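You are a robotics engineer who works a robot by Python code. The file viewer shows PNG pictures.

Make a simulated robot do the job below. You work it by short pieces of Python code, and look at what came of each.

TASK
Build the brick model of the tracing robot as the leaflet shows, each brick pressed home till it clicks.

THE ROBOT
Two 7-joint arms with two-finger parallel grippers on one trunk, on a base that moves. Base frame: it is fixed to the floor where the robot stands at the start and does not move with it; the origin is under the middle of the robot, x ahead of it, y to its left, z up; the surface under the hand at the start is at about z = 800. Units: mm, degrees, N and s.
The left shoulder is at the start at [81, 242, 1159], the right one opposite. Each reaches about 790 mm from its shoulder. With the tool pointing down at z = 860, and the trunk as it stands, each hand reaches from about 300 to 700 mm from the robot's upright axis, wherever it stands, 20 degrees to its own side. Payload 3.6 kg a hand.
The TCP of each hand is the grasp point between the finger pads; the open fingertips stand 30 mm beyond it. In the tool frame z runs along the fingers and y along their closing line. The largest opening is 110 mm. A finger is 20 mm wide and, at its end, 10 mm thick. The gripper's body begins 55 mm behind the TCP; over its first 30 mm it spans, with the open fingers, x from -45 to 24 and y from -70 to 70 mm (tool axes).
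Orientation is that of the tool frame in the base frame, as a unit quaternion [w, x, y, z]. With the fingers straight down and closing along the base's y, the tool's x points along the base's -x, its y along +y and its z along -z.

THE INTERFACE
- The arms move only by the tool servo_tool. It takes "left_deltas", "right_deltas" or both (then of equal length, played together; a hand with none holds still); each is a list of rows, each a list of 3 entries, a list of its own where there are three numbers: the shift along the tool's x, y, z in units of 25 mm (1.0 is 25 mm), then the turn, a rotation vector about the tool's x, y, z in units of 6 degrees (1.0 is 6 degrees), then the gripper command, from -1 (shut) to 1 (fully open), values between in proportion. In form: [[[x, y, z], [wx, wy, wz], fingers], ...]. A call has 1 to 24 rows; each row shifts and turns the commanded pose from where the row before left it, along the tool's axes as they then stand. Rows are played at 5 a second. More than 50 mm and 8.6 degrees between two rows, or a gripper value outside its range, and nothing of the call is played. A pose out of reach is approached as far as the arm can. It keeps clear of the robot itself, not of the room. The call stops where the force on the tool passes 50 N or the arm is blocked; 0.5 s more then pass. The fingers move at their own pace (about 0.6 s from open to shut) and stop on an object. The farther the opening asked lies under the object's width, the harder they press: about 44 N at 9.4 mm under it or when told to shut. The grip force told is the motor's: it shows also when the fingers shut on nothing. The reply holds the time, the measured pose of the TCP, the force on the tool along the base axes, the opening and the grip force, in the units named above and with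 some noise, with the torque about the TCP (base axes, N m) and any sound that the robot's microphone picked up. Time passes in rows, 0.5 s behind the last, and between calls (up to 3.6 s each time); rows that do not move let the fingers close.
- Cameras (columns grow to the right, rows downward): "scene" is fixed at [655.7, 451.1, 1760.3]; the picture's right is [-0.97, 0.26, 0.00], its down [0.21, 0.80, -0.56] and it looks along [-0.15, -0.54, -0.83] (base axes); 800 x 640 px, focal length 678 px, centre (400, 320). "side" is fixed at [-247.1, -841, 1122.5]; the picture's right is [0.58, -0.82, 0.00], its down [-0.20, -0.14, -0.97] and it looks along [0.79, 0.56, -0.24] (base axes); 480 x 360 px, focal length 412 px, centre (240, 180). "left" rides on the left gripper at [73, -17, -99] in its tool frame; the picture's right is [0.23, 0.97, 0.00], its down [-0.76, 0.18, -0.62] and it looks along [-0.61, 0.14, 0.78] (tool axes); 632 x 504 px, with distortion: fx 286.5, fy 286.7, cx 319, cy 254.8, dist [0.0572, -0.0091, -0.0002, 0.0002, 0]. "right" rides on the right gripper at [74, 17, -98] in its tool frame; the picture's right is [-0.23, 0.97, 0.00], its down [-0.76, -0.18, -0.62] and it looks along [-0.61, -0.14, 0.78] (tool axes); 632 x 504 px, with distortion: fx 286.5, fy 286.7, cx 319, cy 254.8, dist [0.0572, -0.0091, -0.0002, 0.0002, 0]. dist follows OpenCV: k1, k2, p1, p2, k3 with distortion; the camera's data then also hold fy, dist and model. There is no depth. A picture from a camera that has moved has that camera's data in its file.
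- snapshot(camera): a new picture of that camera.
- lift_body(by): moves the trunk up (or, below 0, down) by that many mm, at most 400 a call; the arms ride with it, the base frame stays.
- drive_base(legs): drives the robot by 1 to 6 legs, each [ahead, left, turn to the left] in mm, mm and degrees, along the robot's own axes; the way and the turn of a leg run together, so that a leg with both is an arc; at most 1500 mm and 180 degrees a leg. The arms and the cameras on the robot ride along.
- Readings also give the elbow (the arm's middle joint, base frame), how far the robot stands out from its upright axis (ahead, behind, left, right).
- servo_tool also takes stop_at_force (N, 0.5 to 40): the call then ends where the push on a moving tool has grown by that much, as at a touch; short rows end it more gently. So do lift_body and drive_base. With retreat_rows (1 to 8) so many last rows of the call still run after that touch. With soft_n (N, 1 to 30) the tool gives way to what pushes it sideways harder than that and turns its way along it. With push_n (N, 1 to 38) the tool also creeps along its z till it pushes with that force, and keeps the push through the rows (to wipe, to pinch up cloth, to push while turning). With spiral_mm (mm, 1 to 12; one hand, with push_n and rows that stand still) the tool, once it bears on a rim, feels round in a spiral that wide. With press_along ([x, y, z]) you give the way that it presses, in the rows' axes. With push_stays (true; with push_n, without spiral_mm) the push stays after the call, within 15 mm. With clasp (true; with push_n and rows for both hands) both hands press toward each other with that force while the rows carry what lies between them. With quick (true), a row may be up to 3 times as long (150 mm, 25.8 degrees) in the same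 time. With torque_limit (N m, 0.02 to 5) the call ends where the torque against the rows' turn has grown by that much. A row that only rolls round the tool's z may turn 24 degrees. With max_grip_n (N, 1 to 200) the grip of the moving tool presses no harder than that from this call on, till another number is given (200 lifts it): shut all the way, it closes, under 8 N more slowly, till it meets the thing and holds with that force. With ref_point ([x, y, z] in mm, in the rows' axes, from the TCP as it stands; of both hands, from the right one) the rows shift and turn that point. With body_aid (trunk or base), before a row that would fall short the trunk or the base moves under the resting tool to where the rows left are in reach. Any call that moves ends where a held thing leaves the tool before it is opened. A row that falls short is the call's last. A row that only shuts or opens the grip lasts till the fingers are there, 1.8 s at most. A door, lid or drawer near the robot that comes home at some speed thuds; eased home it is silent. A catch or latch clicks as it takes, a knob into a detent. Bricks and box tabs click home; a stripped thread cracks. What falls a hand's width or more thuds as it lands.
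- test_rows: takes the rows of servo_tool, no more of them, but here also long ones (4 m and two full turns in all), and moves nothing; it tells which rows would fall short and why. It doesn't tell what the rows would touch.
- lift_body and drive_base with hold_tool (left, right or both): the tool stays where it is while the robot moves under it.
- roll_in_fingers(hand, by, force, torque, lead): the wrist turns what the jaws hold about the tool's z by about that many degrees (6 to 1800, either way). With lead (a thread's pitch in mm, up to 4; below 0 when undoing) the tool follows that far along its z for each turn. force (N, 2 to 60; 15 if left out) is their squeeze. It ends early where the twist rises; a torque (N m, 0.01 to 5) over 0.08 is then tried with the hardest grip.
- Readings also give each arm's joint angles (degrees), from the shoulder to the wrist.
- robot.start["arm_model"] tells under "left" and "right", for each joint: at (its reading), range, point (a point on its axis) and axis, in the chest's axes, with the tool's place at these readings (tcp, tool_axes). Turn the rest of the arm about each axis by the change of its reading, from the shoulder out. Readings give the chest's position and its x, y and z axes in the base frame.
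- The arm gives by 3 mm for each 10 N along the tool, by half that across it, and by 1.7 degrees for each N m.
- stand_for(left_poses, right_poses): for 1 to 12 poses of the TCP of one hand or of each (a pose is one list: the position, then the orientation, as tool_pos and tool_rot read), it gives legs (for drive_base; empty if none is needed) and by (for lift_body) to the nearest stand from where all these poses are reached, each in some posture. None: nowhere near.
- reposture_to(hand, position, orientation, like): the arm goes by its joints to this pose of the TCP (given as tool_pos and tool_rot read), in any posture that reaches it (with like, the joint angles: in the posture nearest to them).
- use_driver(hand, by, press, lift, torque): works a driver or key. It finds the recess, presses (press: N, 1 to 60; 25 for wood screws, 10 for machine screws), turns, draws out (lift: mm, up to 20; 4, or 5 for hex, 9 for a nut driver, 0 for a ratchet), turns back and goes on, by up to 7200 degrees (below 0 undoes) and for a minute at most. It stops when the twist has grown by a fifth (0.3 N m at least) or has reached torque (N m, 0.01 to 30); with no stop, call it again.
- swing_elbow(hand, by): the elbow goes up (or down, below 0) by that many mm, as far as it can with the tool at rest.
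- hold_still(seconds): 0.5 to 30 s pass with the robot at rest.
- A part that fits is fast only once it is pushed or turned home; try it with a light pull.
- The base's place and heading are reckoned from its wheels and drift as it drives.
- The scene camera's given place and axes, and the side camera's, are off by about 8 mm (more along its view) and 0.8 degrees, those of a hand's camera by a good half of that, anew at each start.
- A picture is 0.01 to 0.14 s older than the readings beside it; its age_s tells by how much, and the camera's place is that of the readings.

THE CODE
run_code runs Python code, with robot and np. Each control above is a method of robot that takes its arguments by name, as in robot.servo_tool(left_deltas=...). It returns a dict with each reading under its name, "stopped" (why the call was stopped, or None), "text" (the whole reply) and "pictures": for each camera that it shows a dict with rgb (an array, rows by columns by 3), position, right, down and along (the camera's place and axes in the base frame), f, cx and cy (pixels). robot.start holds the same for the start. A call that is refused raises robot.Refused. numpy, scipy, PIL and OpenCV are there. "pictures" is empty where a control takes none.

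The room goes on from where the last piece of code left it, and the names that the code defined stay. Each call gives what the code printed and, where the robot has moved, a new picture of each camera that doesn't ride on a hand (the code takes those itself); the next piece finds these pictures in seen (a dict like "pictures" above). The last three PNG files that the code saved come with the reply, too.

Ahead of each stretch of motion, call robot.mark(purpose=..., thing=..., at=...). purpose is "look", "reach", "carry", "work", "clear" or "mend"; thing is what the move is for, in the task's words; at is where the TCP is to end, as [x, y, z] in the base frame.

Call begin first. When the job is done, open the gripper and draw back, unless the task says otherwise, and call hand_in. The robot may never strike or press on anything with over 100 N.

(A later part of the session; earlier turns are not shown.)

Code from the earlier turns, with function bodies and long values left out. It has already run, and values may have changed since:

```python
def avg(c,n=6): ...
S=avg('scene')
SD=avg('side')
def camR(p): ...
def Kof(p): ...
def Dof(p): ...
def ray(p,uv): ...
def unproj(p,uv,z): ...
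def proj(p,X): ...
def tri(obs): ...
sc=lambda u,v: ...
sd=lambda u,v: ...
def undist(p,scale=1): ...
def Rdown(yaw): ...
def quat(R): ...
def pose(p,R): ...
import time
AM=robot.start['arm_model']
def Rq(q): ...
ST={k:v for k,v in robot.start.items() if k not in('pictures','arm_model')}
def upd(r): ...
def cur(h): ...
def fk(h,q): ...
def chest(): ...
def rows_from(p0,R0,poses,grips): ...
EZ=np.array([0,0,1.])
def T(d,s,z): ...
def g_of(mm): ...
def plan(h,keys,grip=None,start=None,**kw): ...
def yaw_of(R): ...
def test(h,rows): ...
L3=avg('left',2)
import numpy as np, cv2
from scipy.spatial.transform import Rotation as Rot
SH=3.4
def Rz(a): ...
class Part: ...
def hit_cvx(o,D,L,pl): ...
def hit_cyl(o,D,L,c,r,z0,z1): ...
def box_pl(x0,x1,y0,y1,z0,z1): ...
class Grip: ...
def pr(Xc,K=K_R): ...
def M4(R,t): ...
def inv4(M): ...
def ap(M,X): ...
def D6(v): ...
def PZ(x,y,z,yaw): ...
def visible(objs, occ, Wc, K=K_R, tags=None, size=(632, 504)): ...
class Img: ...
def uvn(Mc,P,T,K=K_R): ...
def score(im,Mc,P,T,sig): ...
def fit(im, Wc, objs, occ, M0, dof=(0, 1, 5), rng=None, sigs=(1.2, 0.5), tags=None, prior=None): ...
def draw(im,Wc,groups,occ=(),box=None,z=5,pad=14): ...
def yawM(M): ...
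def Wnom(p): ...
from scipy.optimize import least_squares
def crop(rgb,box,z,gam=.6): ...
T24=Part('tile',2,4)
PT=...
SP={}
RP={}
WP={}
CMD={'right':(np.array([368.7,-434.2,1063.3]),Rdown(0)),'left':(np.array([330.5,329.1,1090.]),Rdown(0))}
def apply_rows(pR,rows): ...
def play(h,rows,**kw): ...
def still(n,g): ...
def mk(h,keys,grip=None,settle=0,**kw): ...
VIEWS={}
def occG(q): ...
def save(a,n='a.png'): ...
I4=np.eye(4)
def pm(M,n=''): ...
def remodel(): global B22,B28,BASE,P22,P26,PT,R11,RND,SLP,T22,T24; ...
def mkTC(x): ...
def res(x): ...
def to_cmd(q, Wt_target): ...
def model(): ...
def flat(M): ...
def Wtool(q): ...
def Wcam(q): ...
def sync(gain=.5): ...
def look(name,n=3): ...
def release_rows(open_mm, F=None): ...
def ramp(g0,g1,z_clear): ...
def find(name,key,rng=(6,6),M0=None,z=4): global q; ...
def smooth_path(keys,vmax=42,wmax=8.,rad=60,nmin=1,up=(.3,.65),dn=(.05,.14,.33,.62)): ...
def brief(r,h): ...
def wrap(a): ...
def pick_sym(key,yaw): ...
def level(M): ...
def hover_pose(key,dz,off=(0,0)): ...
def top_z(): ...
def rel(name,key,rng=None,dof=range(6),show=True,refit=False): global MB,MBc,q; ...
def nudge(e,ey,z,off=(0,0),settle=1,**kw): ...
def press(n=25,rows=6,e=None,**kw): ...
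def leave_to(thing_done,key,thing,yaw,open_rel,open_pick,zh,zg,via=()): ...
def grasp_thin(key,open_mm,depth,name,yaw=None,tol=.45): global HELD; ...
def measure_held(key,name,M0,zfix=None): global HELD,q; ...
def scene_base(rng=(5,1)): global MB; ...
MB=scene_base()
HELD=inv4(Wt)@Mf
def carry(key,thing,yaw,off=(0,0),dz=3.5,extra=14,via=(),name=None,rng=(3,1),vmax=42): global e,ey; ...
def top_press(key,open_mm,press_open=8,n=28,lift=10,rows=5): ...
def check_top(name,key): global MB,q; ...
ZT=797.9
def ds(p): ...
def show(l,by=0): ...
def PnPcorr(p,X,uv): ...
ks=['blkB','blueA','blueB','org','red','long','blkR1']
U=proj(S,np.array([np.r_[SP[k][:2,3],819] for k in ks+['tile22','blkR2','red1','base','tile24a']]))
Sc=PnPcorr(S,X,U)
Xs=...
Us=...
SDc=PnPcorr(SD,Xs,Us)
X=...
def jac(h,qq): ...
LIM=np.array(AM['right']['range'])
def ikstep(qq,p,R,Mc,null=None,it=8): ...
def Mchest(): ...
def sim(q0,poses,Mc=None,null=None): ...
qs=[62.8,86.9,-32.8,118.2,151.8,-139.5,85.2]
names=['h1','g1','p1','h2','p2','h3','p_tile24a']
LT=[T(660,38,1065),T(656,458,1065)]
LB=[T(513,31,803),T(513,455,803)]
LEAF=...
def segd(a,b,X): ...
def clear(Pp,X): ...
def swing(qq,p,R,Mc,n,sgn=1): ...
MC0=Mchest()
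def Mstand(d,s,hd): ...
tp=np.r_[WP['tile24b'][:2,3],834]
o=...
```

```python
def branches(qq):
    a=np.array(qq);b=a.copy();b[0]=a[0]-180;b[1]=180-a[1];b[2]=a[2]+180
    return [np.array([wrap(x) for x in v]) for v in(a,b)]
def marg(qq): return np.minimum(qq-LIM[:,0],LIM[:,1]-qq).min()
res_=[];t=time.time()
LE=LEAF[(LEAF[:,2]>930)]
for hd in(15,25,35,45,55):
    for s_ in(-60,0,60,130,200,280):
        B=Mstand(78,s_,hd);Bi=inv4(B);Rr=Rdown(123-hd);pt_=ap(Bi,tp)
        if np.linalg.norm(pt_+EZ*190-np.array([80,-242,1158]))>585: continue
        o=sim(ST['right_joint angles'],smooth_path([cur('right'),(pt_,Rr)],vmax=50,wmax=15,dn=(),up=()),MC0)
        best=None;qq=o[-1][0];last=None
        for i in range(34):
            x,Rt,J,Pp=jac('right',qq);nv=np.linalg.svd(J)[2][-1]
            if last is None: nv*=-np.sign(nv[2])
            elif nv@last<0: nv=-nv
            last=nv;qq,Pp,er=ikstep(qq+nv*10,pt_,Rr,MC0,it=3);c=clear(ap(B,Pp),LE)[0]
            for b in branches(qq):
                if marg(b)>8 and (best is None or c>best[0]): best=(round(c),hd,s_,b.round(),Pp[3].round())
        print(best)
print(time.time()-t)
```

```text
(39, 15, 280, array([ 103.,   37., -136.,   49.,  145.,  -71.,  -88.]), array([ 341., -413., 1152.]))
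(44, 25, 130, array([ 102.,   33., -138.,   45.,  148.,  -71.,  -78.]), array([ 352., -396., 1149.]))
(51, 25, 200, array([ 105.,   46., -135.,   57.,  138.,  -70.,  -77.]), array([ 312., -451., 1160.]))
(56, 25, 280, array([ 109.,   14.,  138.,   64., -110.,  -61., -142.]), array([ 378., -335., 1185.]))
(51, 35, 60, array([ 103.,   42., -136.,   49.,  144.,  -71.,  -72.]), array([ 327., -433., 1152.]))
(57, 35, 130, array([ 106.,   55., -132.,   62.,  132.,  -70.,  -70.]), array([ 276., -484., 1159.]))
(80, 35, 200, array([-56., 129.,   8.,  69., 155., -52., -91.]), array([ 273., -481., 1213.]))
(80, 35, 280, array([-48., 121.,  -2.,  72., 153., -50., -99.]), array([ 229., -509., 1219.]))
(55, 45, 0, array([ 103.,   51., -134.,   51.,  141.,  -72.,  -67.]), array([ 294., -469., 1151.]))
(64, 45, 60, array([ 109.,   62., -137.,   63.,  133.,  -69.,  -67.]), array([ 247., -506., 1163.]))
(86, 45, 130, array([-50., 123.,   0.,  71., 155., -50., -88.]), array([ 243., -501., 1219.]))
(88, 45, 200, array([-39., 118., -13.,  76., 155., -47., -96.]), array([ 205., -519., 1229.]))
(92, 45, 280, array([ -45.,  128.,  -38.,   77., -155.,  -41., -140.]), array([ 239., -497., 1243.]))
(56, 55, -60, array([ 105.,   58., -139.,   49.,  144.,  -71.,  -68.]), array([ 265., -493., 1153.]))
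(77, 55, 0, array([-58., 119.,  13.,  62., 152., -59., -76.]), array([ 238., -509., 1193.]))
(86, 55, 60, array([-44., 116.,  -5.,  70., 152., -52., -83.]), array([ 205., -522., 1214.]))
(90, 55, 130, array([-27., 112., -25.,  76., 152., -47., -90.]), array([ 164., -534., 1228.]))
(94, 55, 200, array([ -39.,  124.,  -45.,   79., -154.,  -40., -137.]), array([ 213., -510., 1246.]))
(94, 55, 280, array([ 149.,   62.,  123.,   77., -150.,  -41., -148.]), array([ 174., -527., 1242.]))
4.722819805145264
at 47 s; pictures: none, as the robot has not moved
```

```python
for j4 in(144,140,135,130):
    qq=np.array(ST['right_joint angles']);qq[3]=j4;Pp=jac('right',qq)[3];print(j4,np.linalg.norm(Pp[5]-Pp[1]))
BL=Mstand(72,170,45);Bi=inv4(BL);Rr=Rdown(123-45);pt_=ap(Bi,tp);print(BL[:2,3],pt_)
qg,Pp,er=ikstep(np.array([-42,119,-8,73,150,-50,-90.]),pt_,Rr,MC0,it=20);print(qg,er,clear(ap(BL,Pp),LEAF))
pcar=pt_+np.array([-20,35,0]);pcar[2]=1135
o=sim(qg,smooth_path([(pt_,Rr),(pt_+EZ*200,Rr),(pcar,Rr)],vmax=30,dn=(),up=()),MC0)
for qq,Pp,er in o: print(qq,Pp[3],np.round(clear(ap(BL,Pp),LEAF)),round(marg(qq)))
qcar=o[-1][0]
p1_=cur('right')[0]+np.array([0,-25,110]);q1=sim(ST['right_joint angles'],smooth_path([cur('right'),(p1_,Rdown(145))]),MC0)[-1][0]
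for t_ in np.linspace(0,1,9):
    x,Rt,J,Pp=jac('right',q1+(qcar-q1)*t_);print(ap(MC0,x),MC0[:3,:3]@Rt[:,2],ap(MC0,Pp)[3])
```

```text
144 241.9745058975533
140 261.01375779119815
135 284.38254766514007
130 307.2271486033956
[113.6 145.6] [ 400.8 -625.9  834. ]
[-45.4 118.3  -3.6  72.2 152.4 -50.5 -90.5] 1.6077746776921858e-13 (np.float64(83.51097569596585), np.float64(161.41606185208803))
[-37.6 118.9  -8.2  74.6 152.1 -53.5 -88.6] [ 207.7 -515.4 1237.1] [ 99. 157.] 12
[-30.7 120.  -12.2  76.4 152.6 -56.6 -87.2] [ 199.3 -513.5 1254.7] [114. 156.] 11
[-24.8 121.4 -15.5  77.7 153.8 -60.  -86.1] [ 191.6 -510.4 1271.2] [131. 156.] 10
[-19.8 123.1 -18.   78.4 155.6 -63.5 -85.2] [ 184.6 -506.4 1286.6] [148. 156.] 8
[-15.7 124.9 -19.8  78.5 157.7 -67.3 -84.5] [ 178.2 -501.6 1300.7] [166. 156.] 6
[-12.2 126.9 -21.2  78.5 159.9 -71.1 -83.7] [ 172.  -496.  1314.3] [185. 155.] 4
[ -8.8 129.  -22.5  78.8 162.2 -74.7 -82.8] [ 165.2 -489.5 1328.1] [204. 153.] 2
[ -5.5 131.3 -23.6  79.5 164.5 -78.1 -81.7] [ 157.7 -481.9 1342.1] [223. 154.] -1
[ -2.3 133.9 -24.6  80.5 166.8 -81.3 -80.4] [ 149.2 -473.3 1356.1] [241. 157.] -3
[  0.7 136.5 -25.3  81.5 169.2 -84.5 -79.1] [ 140.4 -463.8 1369.4] [260. 164.] -5
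[  3.2 139.1 -25.6  82.  171.9 -87.9 -77.8] [ 132.3 -453.8 1381.6] [279. 174.] -8
[ 401.1 -295.9  952.3] [-0. -0. -1.] [ 217.7 -501.4 1053.3]
[ 370.7 -348.6  932.6] [-0.2  0.1 -1. ] [ 175.4 -527.3 1076.3]
[ 341.9 -397.5  928.1] [-0.3  0.1 -0.9] [ 138.4 -544.4 1110.2]
[ 319.2 -443.   937.5] [-0.4  0.2 -0.9] [ 109.6 -552.2 1152.8]
[ 306.  -485.4  959. ] [-0.3  0.3 -0.9] [  91.2 -550.5 1201.1]
[ 304.1 -524.1  991.2] [-0.3  0.3 -0.9] [  84.5 -539.3 1251.8]
[ 315.3 -557.2 1032.7] [-0.2  0.2 -1. ] [  89.8 -519.1 1301.1]
[ 340.7 -581.  1081.8] [-0.1  0.1 -1. ] [ 106.3 -490.3 1345.4]
[ 380.8 -590.9 1135. ] [-0.  0. -1.] [ 132.3 -453.8 1381.6]
at 47 s; pictures: none, as the robot has not moved
```

```python
pcar=pt_+np.array([-8,12,0]);pcar[2]=950
o=sim(qg,smooth_path([(pt_,Rr),(pcar,Rr)],vmax=30,dn=(),up=()),MC0);qcar=o[-1][0]
qcar=swing(qcar,pcar,Rr,MC0,1,-1)[-1][0];print(qcar)
o=sim(qcar,smooth_path([(pcar,Rr),(pt_,Rr)],vmax=30,dn=(),up=()),MC0);print(o[-1][0],clear(ap(BL,o[-1][1]),LEAF))
p1_=cur('right')[0]+np.array([0,-25,120]);q1=sim(ST['right_joint angles'],smooth_path([cur('right'),(p1_,Rdown(145))]),MC0)[-1][0]
for t_ in np.linspace(0,1,7):
    x,Rt,J,Pp=jac('right',q1+(qcar-q1)*t_);print(ap(MC0,x),MC0[:3,:3]@Rt[:,2],ap(MC0,Pp)[3])
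# the drive as an arc with steady body speeds
def arc_leg(dx,dy,dh):
    th=np.radians(dh)
    if abs(th)<1e-6: return np.array([dx,dy])
    V=np.array([[np.sin(th),-(1-np.cos(th))],[1-np.cos(th),np.sin(th)]])/th
    return np.linalg.solve(V,[dx,dy])
print(arc_leg(BL[0,3],BL[1,3],45))
Pp=ap(MC0,jac('right',qcar)[3])
for t_ in np.linspace(0,1,7):
    B=PZ(BL[0,3]*t_,BL[1,3]*t_,0,45*t_);print(ds(ap(B,pcar)),np.round(clear(ap(B,Pp),LEAF)))
r=robot.stand_for(right_poses=[pose(np.r_[tp],Rdown(123))]);print(r['text'])
help(robot.drive_base)
```

```text
[-14.7 122.7 -20.1  83.2 151.6 -63.1 -81.6]
[-45.2 115.9  -0.2  72.2 147.7 -52.6 -87.2] (np.float64(81.61912689012371), np.float64(161.41568343736208))
[ 401.1 -295.9  962.3] [-0.  0. -1.] [ 220.6 -502.8 1060.8]
[ 362.7 -343.4  922. ] [-0.2  0.1 -1. ] [ 168.1 -529.5 1075.9]
[ 333.8 -392.1  901.4] [-0.3  0.3 -0.9] [ 127.6 -546.3 1110.5]
[ 319.7 -446.3  895.7] [-0.3  0.4 -0.9] [ 105.8 -552.6 1158.1]
[ 322.8 -506.4  903. ] [-0.2  0.3 -0.9] [ 106.3 -548.1 1210.5]
[ 345.9 -566.1  922.4] [-0.1  0.2 -1. ] [ 129.3 -533.1 1258.4]
[ 392.8 -613.9  950. ] [-0.  0. -1.] [ 171.2 -508.  1293.2]
[164.8  93.4]
[ 538. -491.] [548. 532.]
[ 610. -388.] [436. 425.]
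[ 671. -278.] [325. 317.]
[ 722. -163.] [223. 210.]
[760. -43.] [148. 128.]
[786.  80.] [134. 127.]
[800. 203.] [145. 142.]
legs: [[225.0, 225.0, 0.0], [0.0, 0.0, 15.0]]
by: 0.0
Help on function call in module __main__:

call(**given)
at 47 s; pictures: scene, side
```

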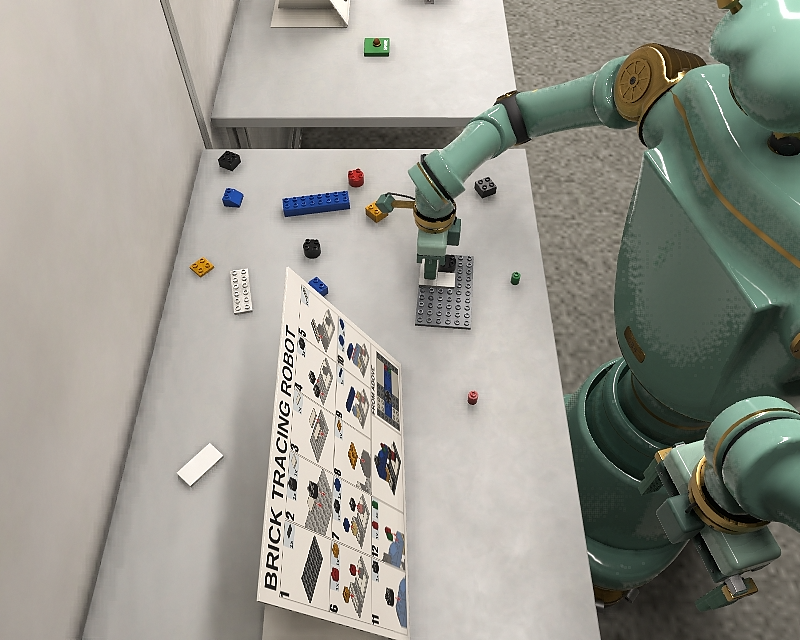

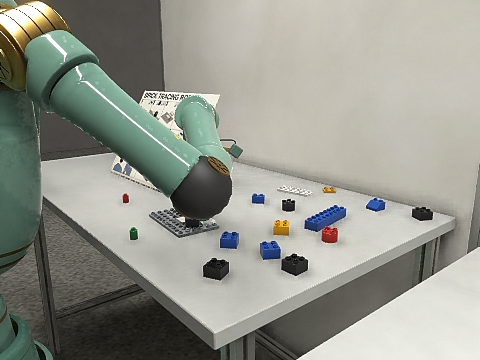

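```python
p,R=cur('right');CMD['right']=(p-EZ*.3*ST['right_contact_force'][2],R)
p1_=p+np.array([5,-40,160])
robot.mark(purpose='clear',thing='white 2x4 tile',at=[float(x) for x in p1_])
rows=mk('right',[(p+EZ*70,R),(p1_,Rdown(143))],ramp(g_of(20),g_of(82),880),dn=(.5,));print(test('right',rows))
r=play('right',rows)
robot.mark(purpose='reach',thing='second white 2x4 tile',at=[float(x) for x in tp])
r=upd(robot.reposture_to(hand='right',position=[float(x) for x in pcar],orientation=quat(Rr),like=[float(x) for x in qcar]));brief(r,'right')
print(ST['right_joint angles'],ST['right_elbow'],ST['chest position'],ST['robot x, y, heading'])
```

```text
6 rows: every row is in reach
t=48.4 right p=[ 405.  -310.   998.2] yaw=143.3 F=[0.5, 0.0, -0.1] T=[0.05, 0.0, 0.01] open=81.9 gf=0.0 stopped=None []
t=51.2 right p=[ 394.2 -613.8  949.3] yaw=77.9 F=[-0.1, -0.1, -0.7] T=[-0.02, -0.03, -0.02] open=81.9 gf=0.2 stopped=None []
[-11.6, 119.4, -18.1, 83.7, 146.7, -66.9, -76.8] [162.9, -517.3, 1283.4] [62.6, -0.9, 1160.3] [1.1, -0.7, 0.2]
at 51 s; pictures: scene, side
```

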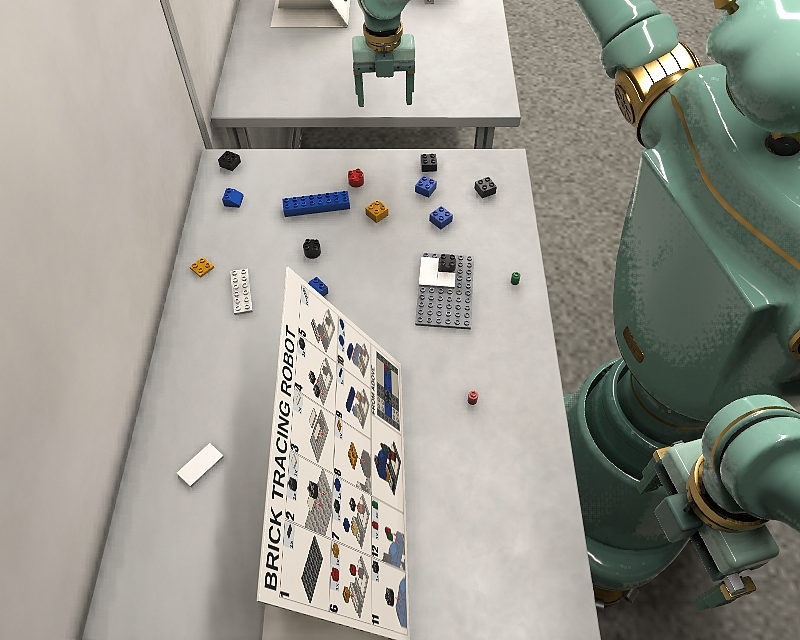

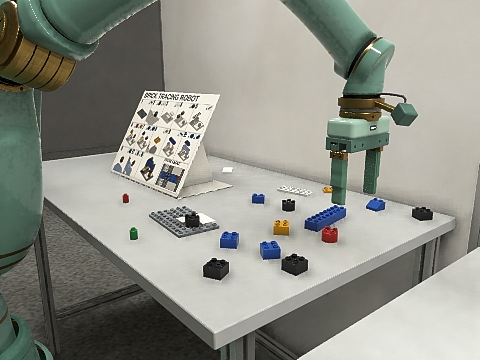

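```python
o=sim(ST['right_joint angles'],smooth_path([(pcar,Rr),(pt_,Rr)],vmax=30,dn=(),up=()),Mchest());print(o[-1][0],clear(ap(BL,o[-1][1]),LEAF))
def base_now():
    x,y,h=ST['robot x, y, heading'];return PZ(x,y,0,h)
def drive_to(B):
    D=inv4(base_now())@B;dh=wrap(yawM(D));a=arc_leg(D[0,3],D[1,3],dh)
    r=upd(robot.drive_base(legs=[[float(a[0]),float(a[1]),float(dh)]]));brief(r,'right');print('base',ST['robot x, y, heading'],ds(ST['robot x, y, heading']),'elbow',ST['right_elbow'])
    CMD['right']=cur('right');return r
r=drive_to(BL)
q=look('h4');save(q['rgb'],'b.png')
```

```text
[-43.8 112.9   2.9  73.3 141.8 -55.2 -82.9] (np.float64(79.84017101770254), np.float64(161.41506180807235))
t=53.6 right p=[827.  -11.9 948.8] yaw=122.9 F=[0.2, 0.1, 0.1] T=[-0.03, 0.01, 0.02] open=81.9 gf=0.1 stopped=None []
base [114.9, 145.6, 45.0] [ 73. 170.] elbow [595.9, -105.2, 1281.7]
h4 tool [827.  -11.9 948.8] yaw 122.88 [-0.2 -0.3] read-cmd [0. 0. 0.] elbow [595.9, -105.2, 1281.7]
at 54 s; pictures: scene, side, b.png
```

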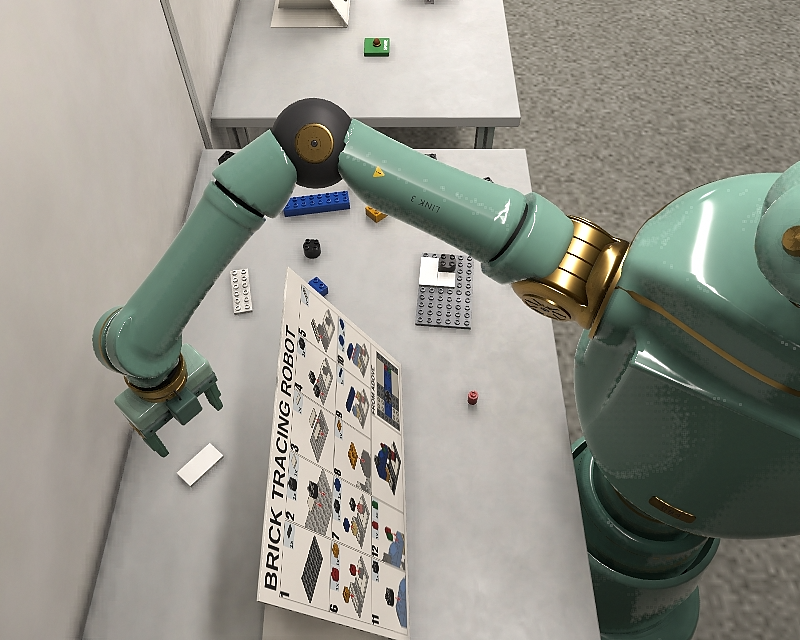

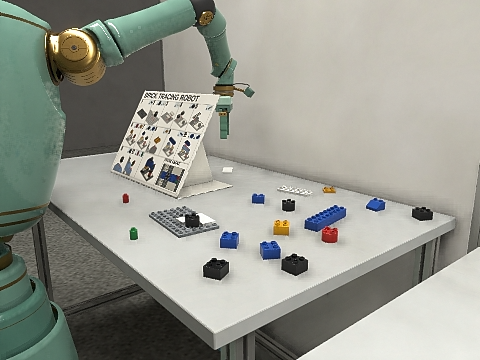

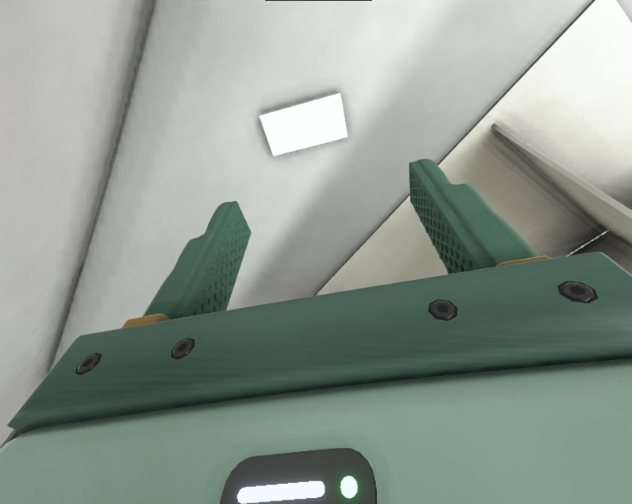

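```python
key='tile24b'
M=find('h4',key,rng=(12,4),M0=WP[key]@PZ(0,0,0,180))
pg=np.r_[M[:2,3],850]
rows=mk('right',[(pg,Rdown(yawM(M)))],g_of(80),settle=1,vmax=30);print(test('right',rows))
r=play('right',rows);sync()
M=find('h4b',key,rng=(3,2))
Pp=ap(Mchest(),jac('right',ST['right_joint angles'])[3]);print(ST['right_joint angles'],clear(Pp,LEAF))
```

```text
h4 tool [827.  -11.9 948.8] yaw 122.88 [-0.2 -0.3] read-cmd [0. 0. 0.] elbow [595.9, -105.2, 1281.7]
tile24b 3.82 [840.34, -11.33, 797.9] yaw 123.84 tilt [0.0, 0.0]
  free z 3.83 [840.32, -11.21, 797.42] yaw 123.84 tilt [0.0, 0.0]
9 rows: every row is in reach
t=56.3 right p=[839.9 -11.1 851.3] yaw=123.6 F=[-0.4, 0.5, 0.6] T=[0.03, -0.02, 0.01] open=79.6 gf=0.1 stopped=None []
h4b tool [839.9 -11.1 851.3] yaw 123.64 [0.1 0.1] read-cmd [-0.2  0.1  0.6] elbow [622.6, -100.5, 1211.5]
tile24b 3.77 [840.74, -10.32, 797.9] yaw 123.78 tilt [0.0, 0.0]
  free z 3.77 [840.76, -10.38, 798.02] yaw 123.79 tilt [0.0, 0.0]
[-37.7, 111.6, 1.5, 75.5, 138.8, -58.7, -79.8] (np.float64(88.71658473116837), np.float64(156.39702124086494))
at 56 s; pictures: scene, side, a.png
```

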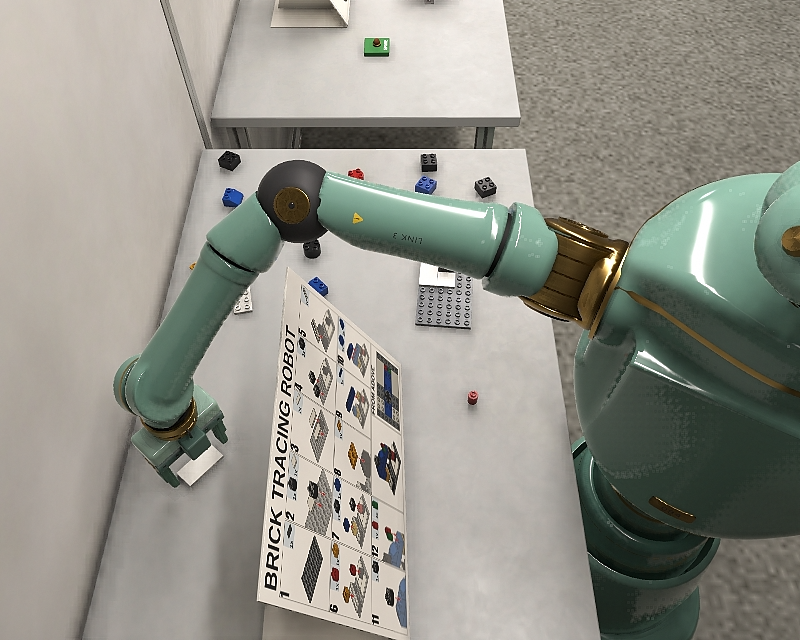

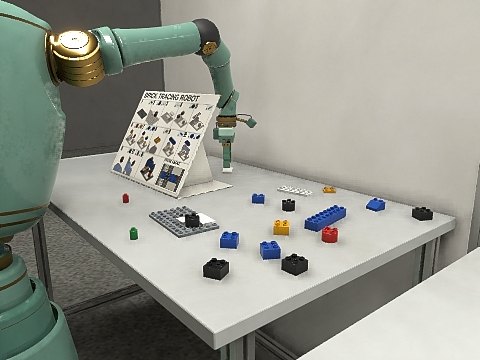

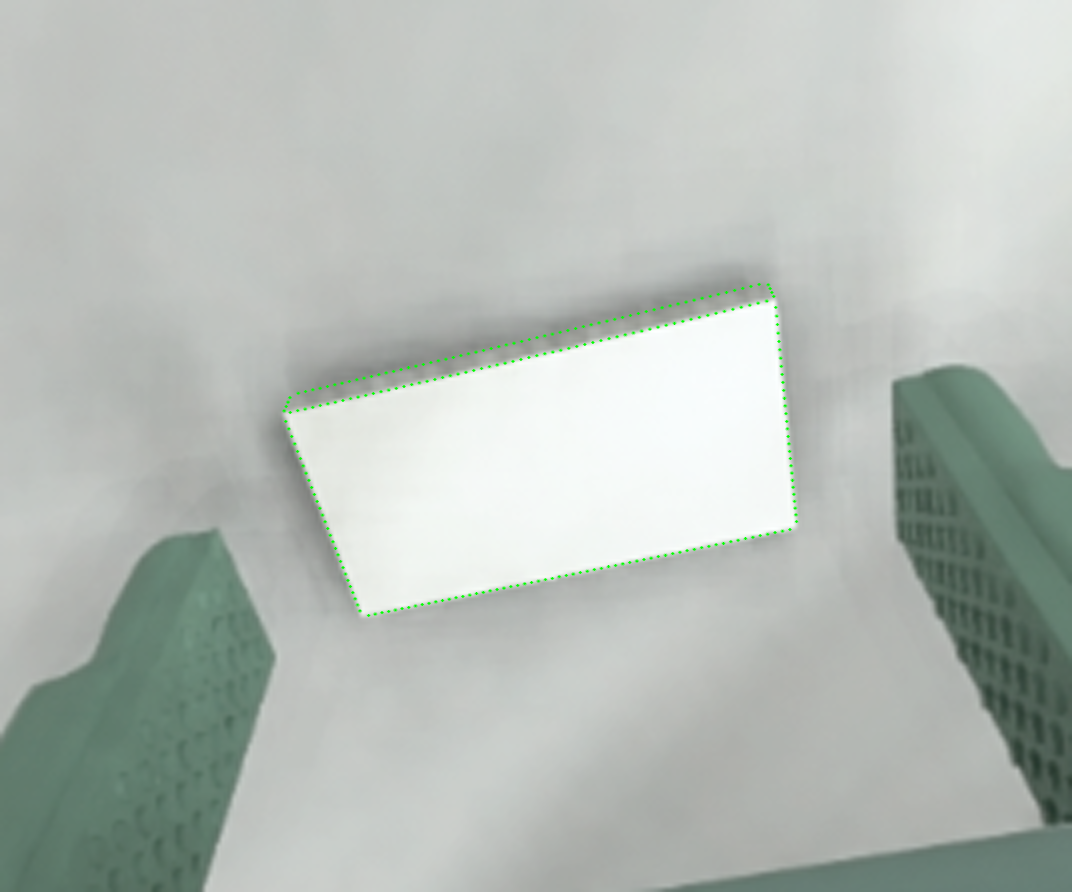

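```python
def grasp(key,open_mm,depth,name,yaw=None,shift=(0,0)):
    M=WP[key];Rg=Rdown(yawM(M) if yaw is None else yaw)
    pg=np.r_[M[:2,3]+np.array(shift),ZT+depth]
    r=play('right',mk('right',[(pg,Rg)],g_of(open_mm),vmax=22)+still(1,g_of(open_mm))+still(1,-1))
    return measure_held(key,name,M)
grasp(key,74,34.8,'g4');
o=sim(ST['right_joint angles'],smooth_path([cur('right'),(cur('right')[0]+np.array([-12,0,110]),cur('right')[1])]),Mchest());qq=o[-1][0];print(qq)
Bn=base_now();ph=ap(inv4(Bn),cur('right')[0]+np.array([-12,0,110]))
for yw in(159,-21):
    o=sim(qq,smooth_path([(ph,Rdown(79)),(np.array([345,-250,885.]),Rdown(yw)),(np.array([345,-250,840.]),Rdown(yw))],vmax=60,wmax=15,dn=(),up=()),MC0)
    for a,Pp,er in o: print(yw,a,Pp[3],round(marg(a)))
```

```text
t=58.5 right p=[841.1 -10.7 833.7] yaw=123.6 F=[-0.5, -0.4, 1.0] T=[0.04, 0.0, 0.0] open=62.7 gf=43.6 stopped=None []
g4 tool [841.1 -10.7 833.7] yaw 123.65 [ 0.1 -0. ] read-cmd [ 0.4 -0.4  1. ] elbow [627.1, -93.3, 1200.0]
HELD z fixed 3.37 [0.25, -0.33, 35.8] yaw 179.85 tilt [0.04, -0.05]
HELD z free 3.54 [0.92, -0.06, 34.36] yaw 179.81 tilt [0.04, -0.05]
[-10.7 114.2 -13.5  83.1 140.6 -71.  -72.7]
159 [ -6.1 115.  -16.2  95.3 133.7 -67.1 -74.4] [ 141.2 -526.2 1271. ] 30
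159 [ -5.2 116.1 -15.9 106.1 127.1 -63.5 -75. ] [ 140.7 -523.7 1277.4] 31
159 [ -8.  117.1 -11.9 115.4 120.3 -61.  -74.5] [ 148.9 -520.7 1280.1] 29
159 [-14.6 118.5  -4.5 123.1 113.7 -59.1 -72.9] [ 167.1 -515.5 1280.3] 21
159 [-24.1 121.9   5.1 129.3 107.4 -56.9 -70.7] [ 197.2 -503.6 1281.3] 15
159 [-33.8 128.3  14.6 133.8 101.4 -54.2 -67.9] [ 237.6 -480.4 1283.5] 10
159 [-40.9 134.   21.1 135.5  96.7 -52.5 -69.1] [ 270.8 -457.1 1279.8] 9
159 [-52.3 139.   24.3 132.8  85.5 -49.2 -59. ] [ 307.6 -435.6 1249. ] 8
-21 [ -9.6 120.2 -18.5  95.3 138.6 -61.  -54. ] [ 155.4 -514.5 1290. ] 25
-21 [-12.1 127.6 -19.8 106.3 136.7 -49.7 -35.5] [ 173.5 -493.3 1317.8] 19
-21 [-16.9 136.4 -18.9 115.6 135.5 -37.8 -17.4] [ 203.1 -462.1 1342.2] 11
-21 [-22.5 146.8 -16.7 123.4 135.8 -25.4  -0.2] [ 240.5 -417.9 1360.5] 0
-21 [-27.7 158.3 -13.4 129.5 139.6 -13.8  14.9] [ 277.2 -361.8 1369.3] -11
-21 [-31.5 169.   -8.5 133.9 147.7  -5.1  27.7] [ 303.3 -303.6 1368.8] -22
-21 [-33.8 174.8  -4.8 135.4 156.9  -1.   37.6] [ 315.2 -270.5 1363.1] -28
-21 [-44.  180.6  -2.4 132.8 157.5   8.   38.4] [ 348.8 -237.9 1319.3] -34
at 59 s; pictures: scene, side, a.png
```

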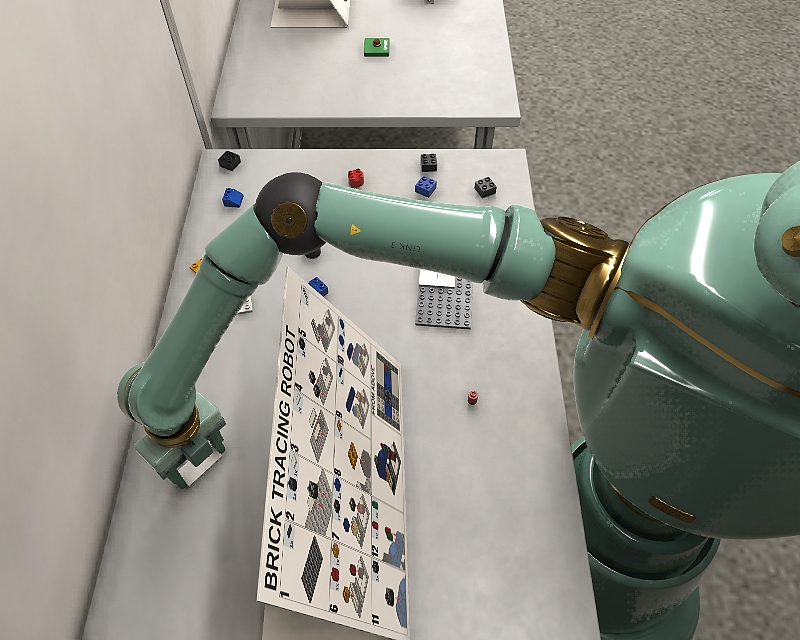

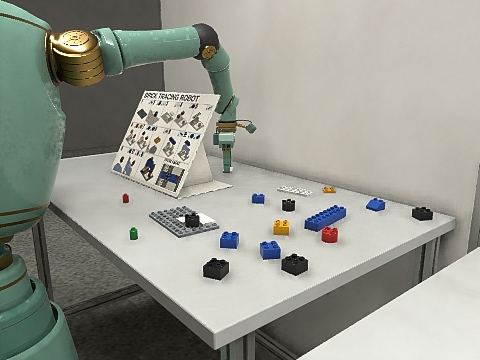

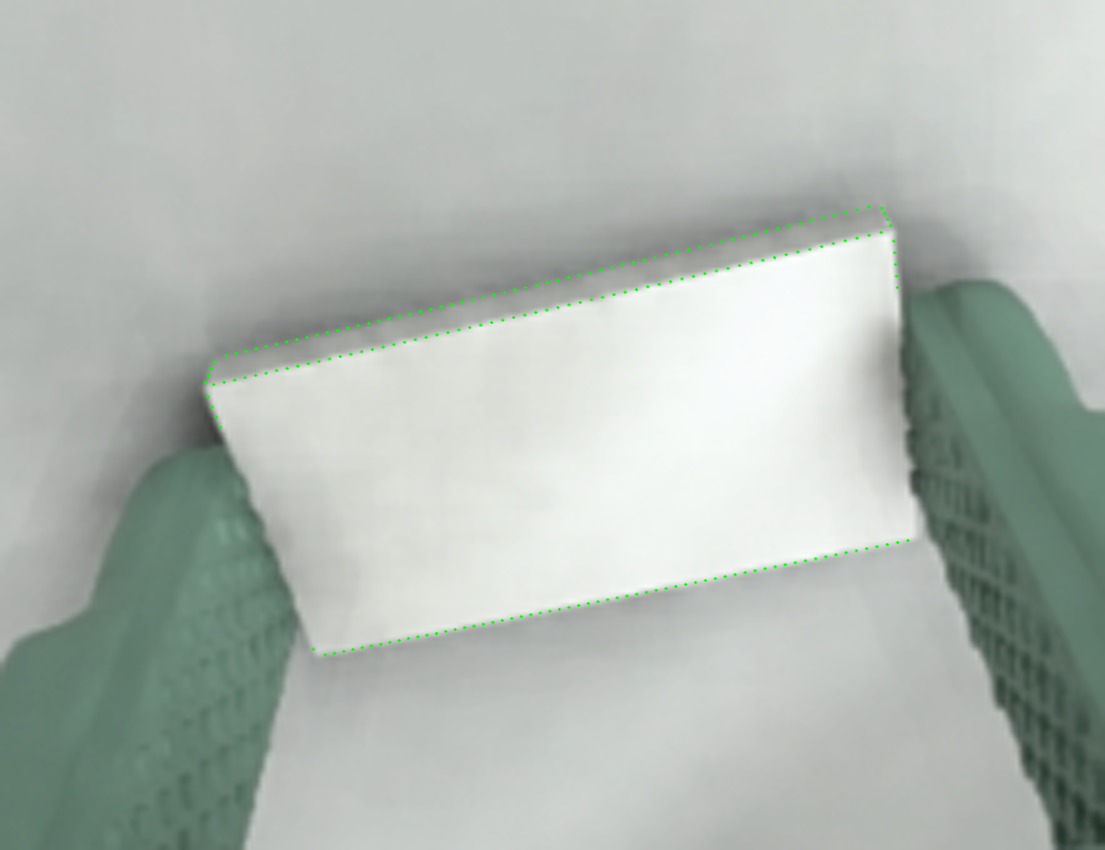

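```python
Wt=Wtool(q);M0=Wt@HELD;M0[2,3]=Wt[2,3]-34.6
Mf,s_=fit(q['im'],Wcam(q),[(T24,I4)],occG(q),M0);HELD=inv4(Wt)@Mf;pm(HELD)
robot.mark(purpose='carry',thing='second white 2x4 tile',at=[343.,-249.,840.])
p0,R0c=CMD['right']
rows=mk('right',[(p0+np.array([0,0,60]),R0c),(p0+np.array([-14,-5,135]),R0c)],-1,dn=(.25,.6));print(test('right',rows))
r=play('right',rows)
Pp=ap(Mchest(),jac('right',ST['right_joint angles'])[3]);print(ST['right_joint angles'],clear(Pp,LEAF))
assert clear(Pp,LEAF)[0]>120 and ST['right_opening']>60
r=drive_to(PZ(1,-.7,0,.2))
pick_sym(key,159);ph,Rh=hover_pose(key,75,(-2.5,0));print(ph)
q0,Pp,er=ikstep(np.array([33,47,-32,121,106,-138,-60.]),ph,Rh,Mchest(),it=30)
for a,Pp in swing(q0,ph,Rh,Mchest(),24)[::3]:
    zs=[ap(Mchest(),jac('right',np.array(ST['right_joint angles'])*(1-t_)+a*t_)[0])[2] for t_ in np.linspace(0,1,11)]
    print(a,Pp[3],round(marg(a)),round(min(zs)))
```

```text
[0.8, -0.07, 34.6] yaw 179.83 tilt [0.04, -0.05]
6 rows: every row is in reach
t=60.1 right p=[825.7 -13.9 970.4] yaw=123.6 F=[0.3, 0.9, -0.4] T=[0.0, -0.02, -0.01] open=62.7 gf=44.0 stopped=None []
[-5.3, 116.4, -17.2, 84.3, 143.1, -73.7, -72.6] (np.float64(153.59407401337765), np.float64(141.6596879270214))
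t=62.9 right p=[ 388.5 -616.4  969.1] yaw=78.4 F=[0.1, 0.3, 0.7] T=[0.02, 0.03, 0.03] open=62.7 gf=44.4 stopped=None []
base [1.3, 0.7, -0.0] [1. 1.] elbow [138.3, -525.4, 1278.4]
[ 341.  -247.1  918.1]
[  48.8   56.9  -44.6  138.8  125.3 -138.7  -38.1] [ 212.3 -493.2 1026.1] 5 872
[  55.4   60.   -52.5  138.8  121.3 -130.1  -42.5] [ 216.4 -501.6 1048.4] 5 872
[  63.2   62.4  -61.4  138.8  118.2 -122.7  -45.9] [ 220.6 -507.8 1070.4] 5 871
[  71.8   64.1  -71.   138.8  115.9 -116.   -48.5] [ 224.7 -511.8 1091.5] 5 871
[  80.7   65.1  -81.   138.8  114.  -110.1  -50.8] [ 228.5 -513.9 1111.6] 5 870
[  89.9   65.3  -91.2  138.8  112.4 -104.5  -52.7] [ 232.3 -514.5 1131.3] 5 868
[  99.1   64.9 -101.4  138.8  111.   -98.9  -54.5] [ 236.2 -513.6 1151.1] 5 865
[ 108.2   63.7 -111.5  138.8  109.6  -93.2  -56.3] [ 240.3 -511.  1171.9] 5 861
at 63 s; pictures: scene, side
```

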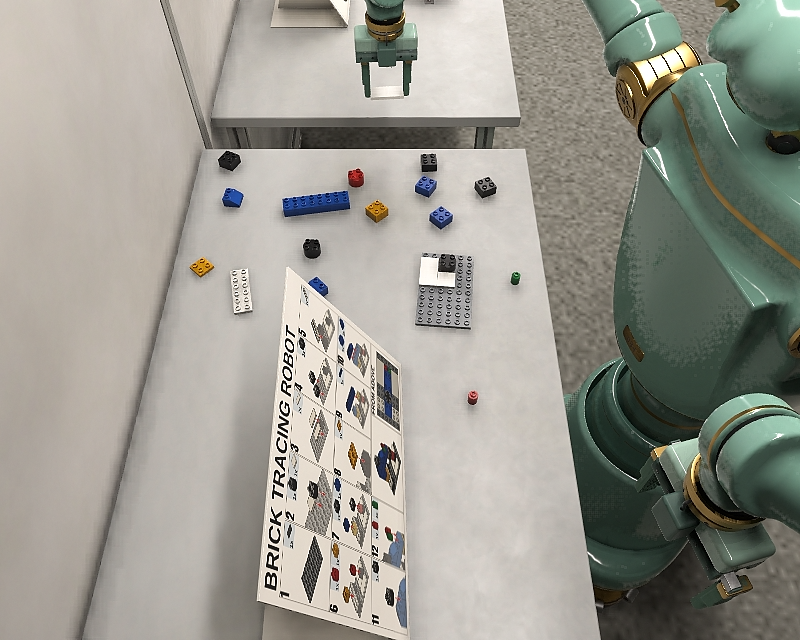

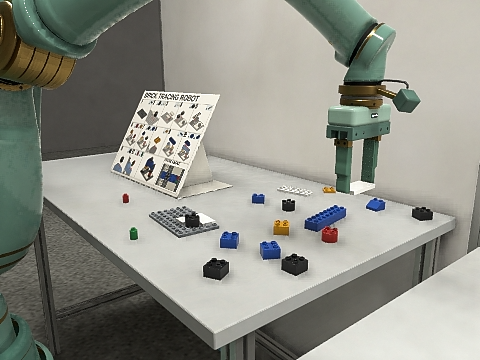

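```python
ph=np.array([372,-275,955.]);Rh=Rdown(150)
q0,Pp,er=ikstep(np.array([66,63,-64,132,117,-121,-42.]),ph,Rh,Mchest(),it=30);print(q0,Pp[3],er)
zs=[ap(Mchest(),jac('right',np.array(ST['right_joint angles'])*(1-t_)+q0*t_)[0]) for t_ in np.linspace(0,1,11)];print(np.array(zs)[:,2])
r=upd(robot.reposture_to(hand='right',position=[float(x) for x in ph],orientation=quat(Rh),like=[float(x) for x in q0]));brief(r,'right');print(ST['right_joint angles'],ST['right_elbow'])
CMD['right']=(ph,Rh)
q=look('p4a');W=Wcam(q);oc=occG(q)
MBc,s_=fit(q['im'],W,model(),oc+[(T24,Wtool(q)@HELD)],MB,rng=(6,1),dof=(0,1,5));pm(MBc,s_);pm(MB)
Mh2,s2=fit(q['im'],W,[(T24,I4)],oc,Wtool(q)@HELD);pm(inv4(Wtool(q))@Mh2,s2)
save(draw(q['im'],W,[[(p_,MBc@m_) for p_,m_ in model()],[(PT[key],Mh2)]],oc,box=(90,10,590,340),z=3))
```

```text
[  72.2   65.6  -61.7  132.7  126.7 -123.6  -43.4] [ 219.2 -516.8 1100.6] 5.684341886080802e-14
[969.3 948.4 929.2 913.8 903.6 899.2 900.6 907.4 919.1 935.2 955. ]
t=66.5 right p=[ 372.2 -275.   954.3] yaw=150.1 F=[-0.4, 0.3, 0.5] T=[-0.03, 0.03, -0.02] open=62.7 gf=44.0 stopped=None []
[72.1, 65.6, -61.4, 132.8, 127.5, -124.4, -42.9] [222.8, -520.1, 1101.2]
p4a tool [ 372.2 -275.   954.3] yaw 150.09 [-0.3 -0.2] read-cmd [ 0.2  0.  -0.7] elbow [222.8, -520.1, 1101.2]
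3.6947801708821846 [384.5, -230.43, 797.9] yaw -20.64 tilt [0.0, 0.0]
 [385.41, -229.48, 797.9] yaw -20.64 tilt [0.0, 0.0]
2.6354166818724956 [0.63, -0.11, 34.6] yaw 179.92 tilt [0.04, -0.05]
at 66 s; pictures: scene, side, a.png
```

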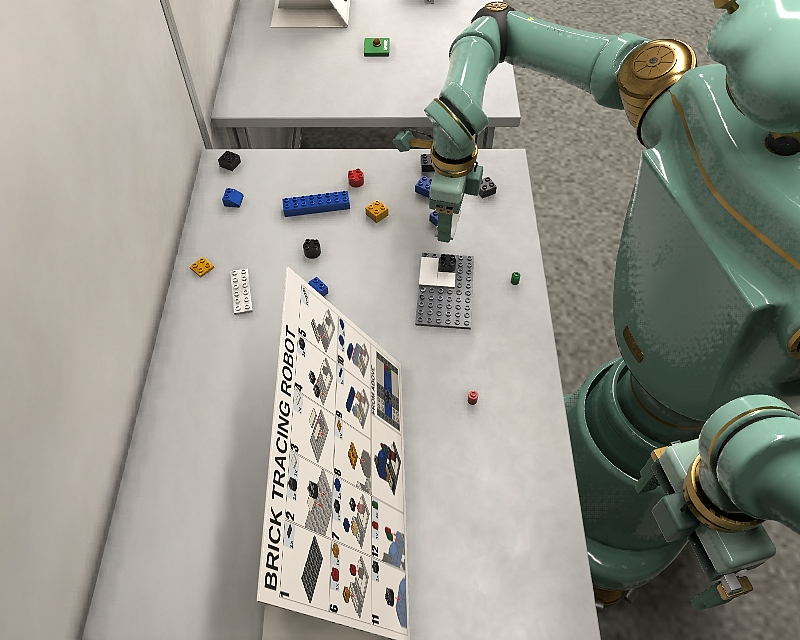

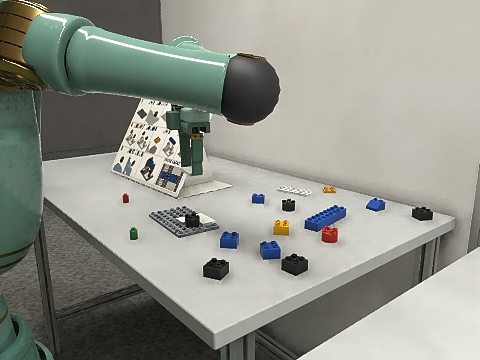

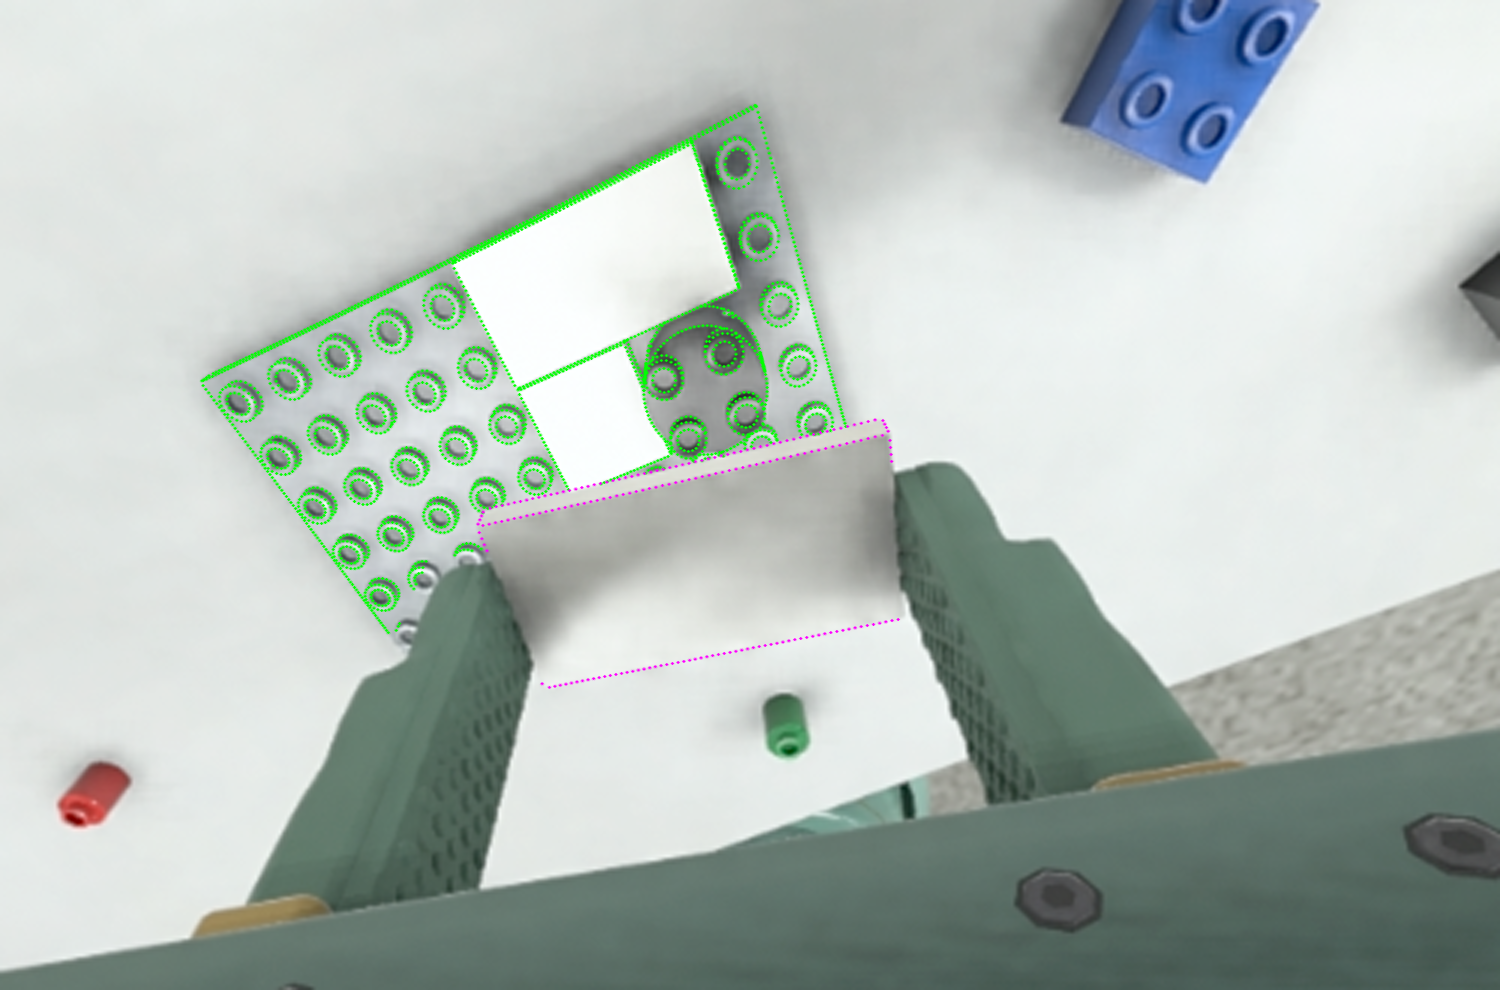

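```python
MB=flat(MBc);HELD=inv4(Wtool(q))@Mh2@PZ(0,0,0,0);HELD[0,3]=.72
p,R=hover_pose(key,3,(-3,0))
rows=mk('right',[(p+EZ*45,R),(p,R)],-1,settle=1,rad=22,vmax=34);print(test('right',rows))
r=play('right',rows);sync()
e,ey=rel('p4',key,rng=(2,1),refit=True)
def seat(key,thing,off=(0,0),n=25,tol=1.0,zh=None):
    global e,ey
    robot.mark(purpose='work',thing=thing,at=[float(x) for x in hover_pose(key,-SH)[0]])
    zh=SH+1.2 if zh is None else zh
    for i in range(3):
        if np.hypot(e[0]-off[0],e[1]-off[1])<.7 and abs(ey)<.7 and e[2]<SH+5: break
        r=nudge(e,ey,zh,off);e,ey=rel('n_'+key,key,show=False)
        if np.hypot(*e[:2])<tol and abs(ey)<1: break
    if np.hypot(*e[:2])<tol+.3:
        r=press(n);clicked='click' in r['text']
        e,ey=rel('s_'+key,key,refit=True);return clicked
print(seat(key,'second white 2x4 tile',(-.45,0),n=14))
```

```text
9 rows: every row is in reach
t=68.5 right p=[ 338.9 -249.4  844.1] yaw=159.1 F=[-0.1, 1.3, 0.1] T=[0.03, -0.02, -0.02] open=62.7 gf=43.9 stopped=None []
p4 tool [ 338.9 -249.4  844.1] yaw 159.23 [-0.1 -0.1] read-cmd [-0.4 -0.7 -1. ] elbow [203.8, -505.5, 1037.2]
base 3.75 [383.63, -230.97, 797.11] yaw -20.63 tilt [0.01, -0.18]
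   held off target (plate axes) [-2.73, -0.94, 6.04] yaw -0.07 tilt [0.07, 0.35]
   held moved 3.27 [0.06, 0.06, 0.0] yaw -0.06 tilt [0.0, 0.0]
t=69.2 right p=[ 342.3 -249.3  844.1] yaw=159.1 F=[0.4, 0.0, 0.1] T=[0.01, 0.02, 0.0] open=62.7 gf=43.9 stopped=None []
n_tile24b tool [ 342.3 -249.3  844.1] yaw 159.19 [-0.1 -0.1] read-cmd [ 0.5 -0.7 -0.4] elbow [202.9, -506.6, 1038.1]
base 3.81 [384.41, -231.36, 797.52] yaw -20.67 tilt [-0.13, -0.17]
   held off target (plate axes) [-0.37, 0.4, 5.72] yaw -0.06 tilt [0.14, 0.43]
t=70.6 right p=[ 342.9 -248.8  841.9] yaw=159.2 F=[0.9, -0.4, 12.1] T=[-0.1, 0.0, 0.02] open=62.7 gf=44.0 stopped=None []
s_tile24b tool [ 342.9 -248.8  841.9] yaw 159.18 [ 0.2 -0.2] read-cmd [0. 0. 0.] elbow [201.9, -502.4, 1037.9]
base 3.78 [385.01, -230.53, 798.16] yaw -20.80 tilt [-0.09, -0.22]
   held off target (plate axes) [-0.02, 0.06, 2.88] yaw 0.05 tilt [-0.19, 0.39]
   held moved 3.41 [0.04, 0.1, 0.0] yaw -0.12 tilt [0.0, 0.0]
False
at 71 s; pictures: scene, side, a.png
```

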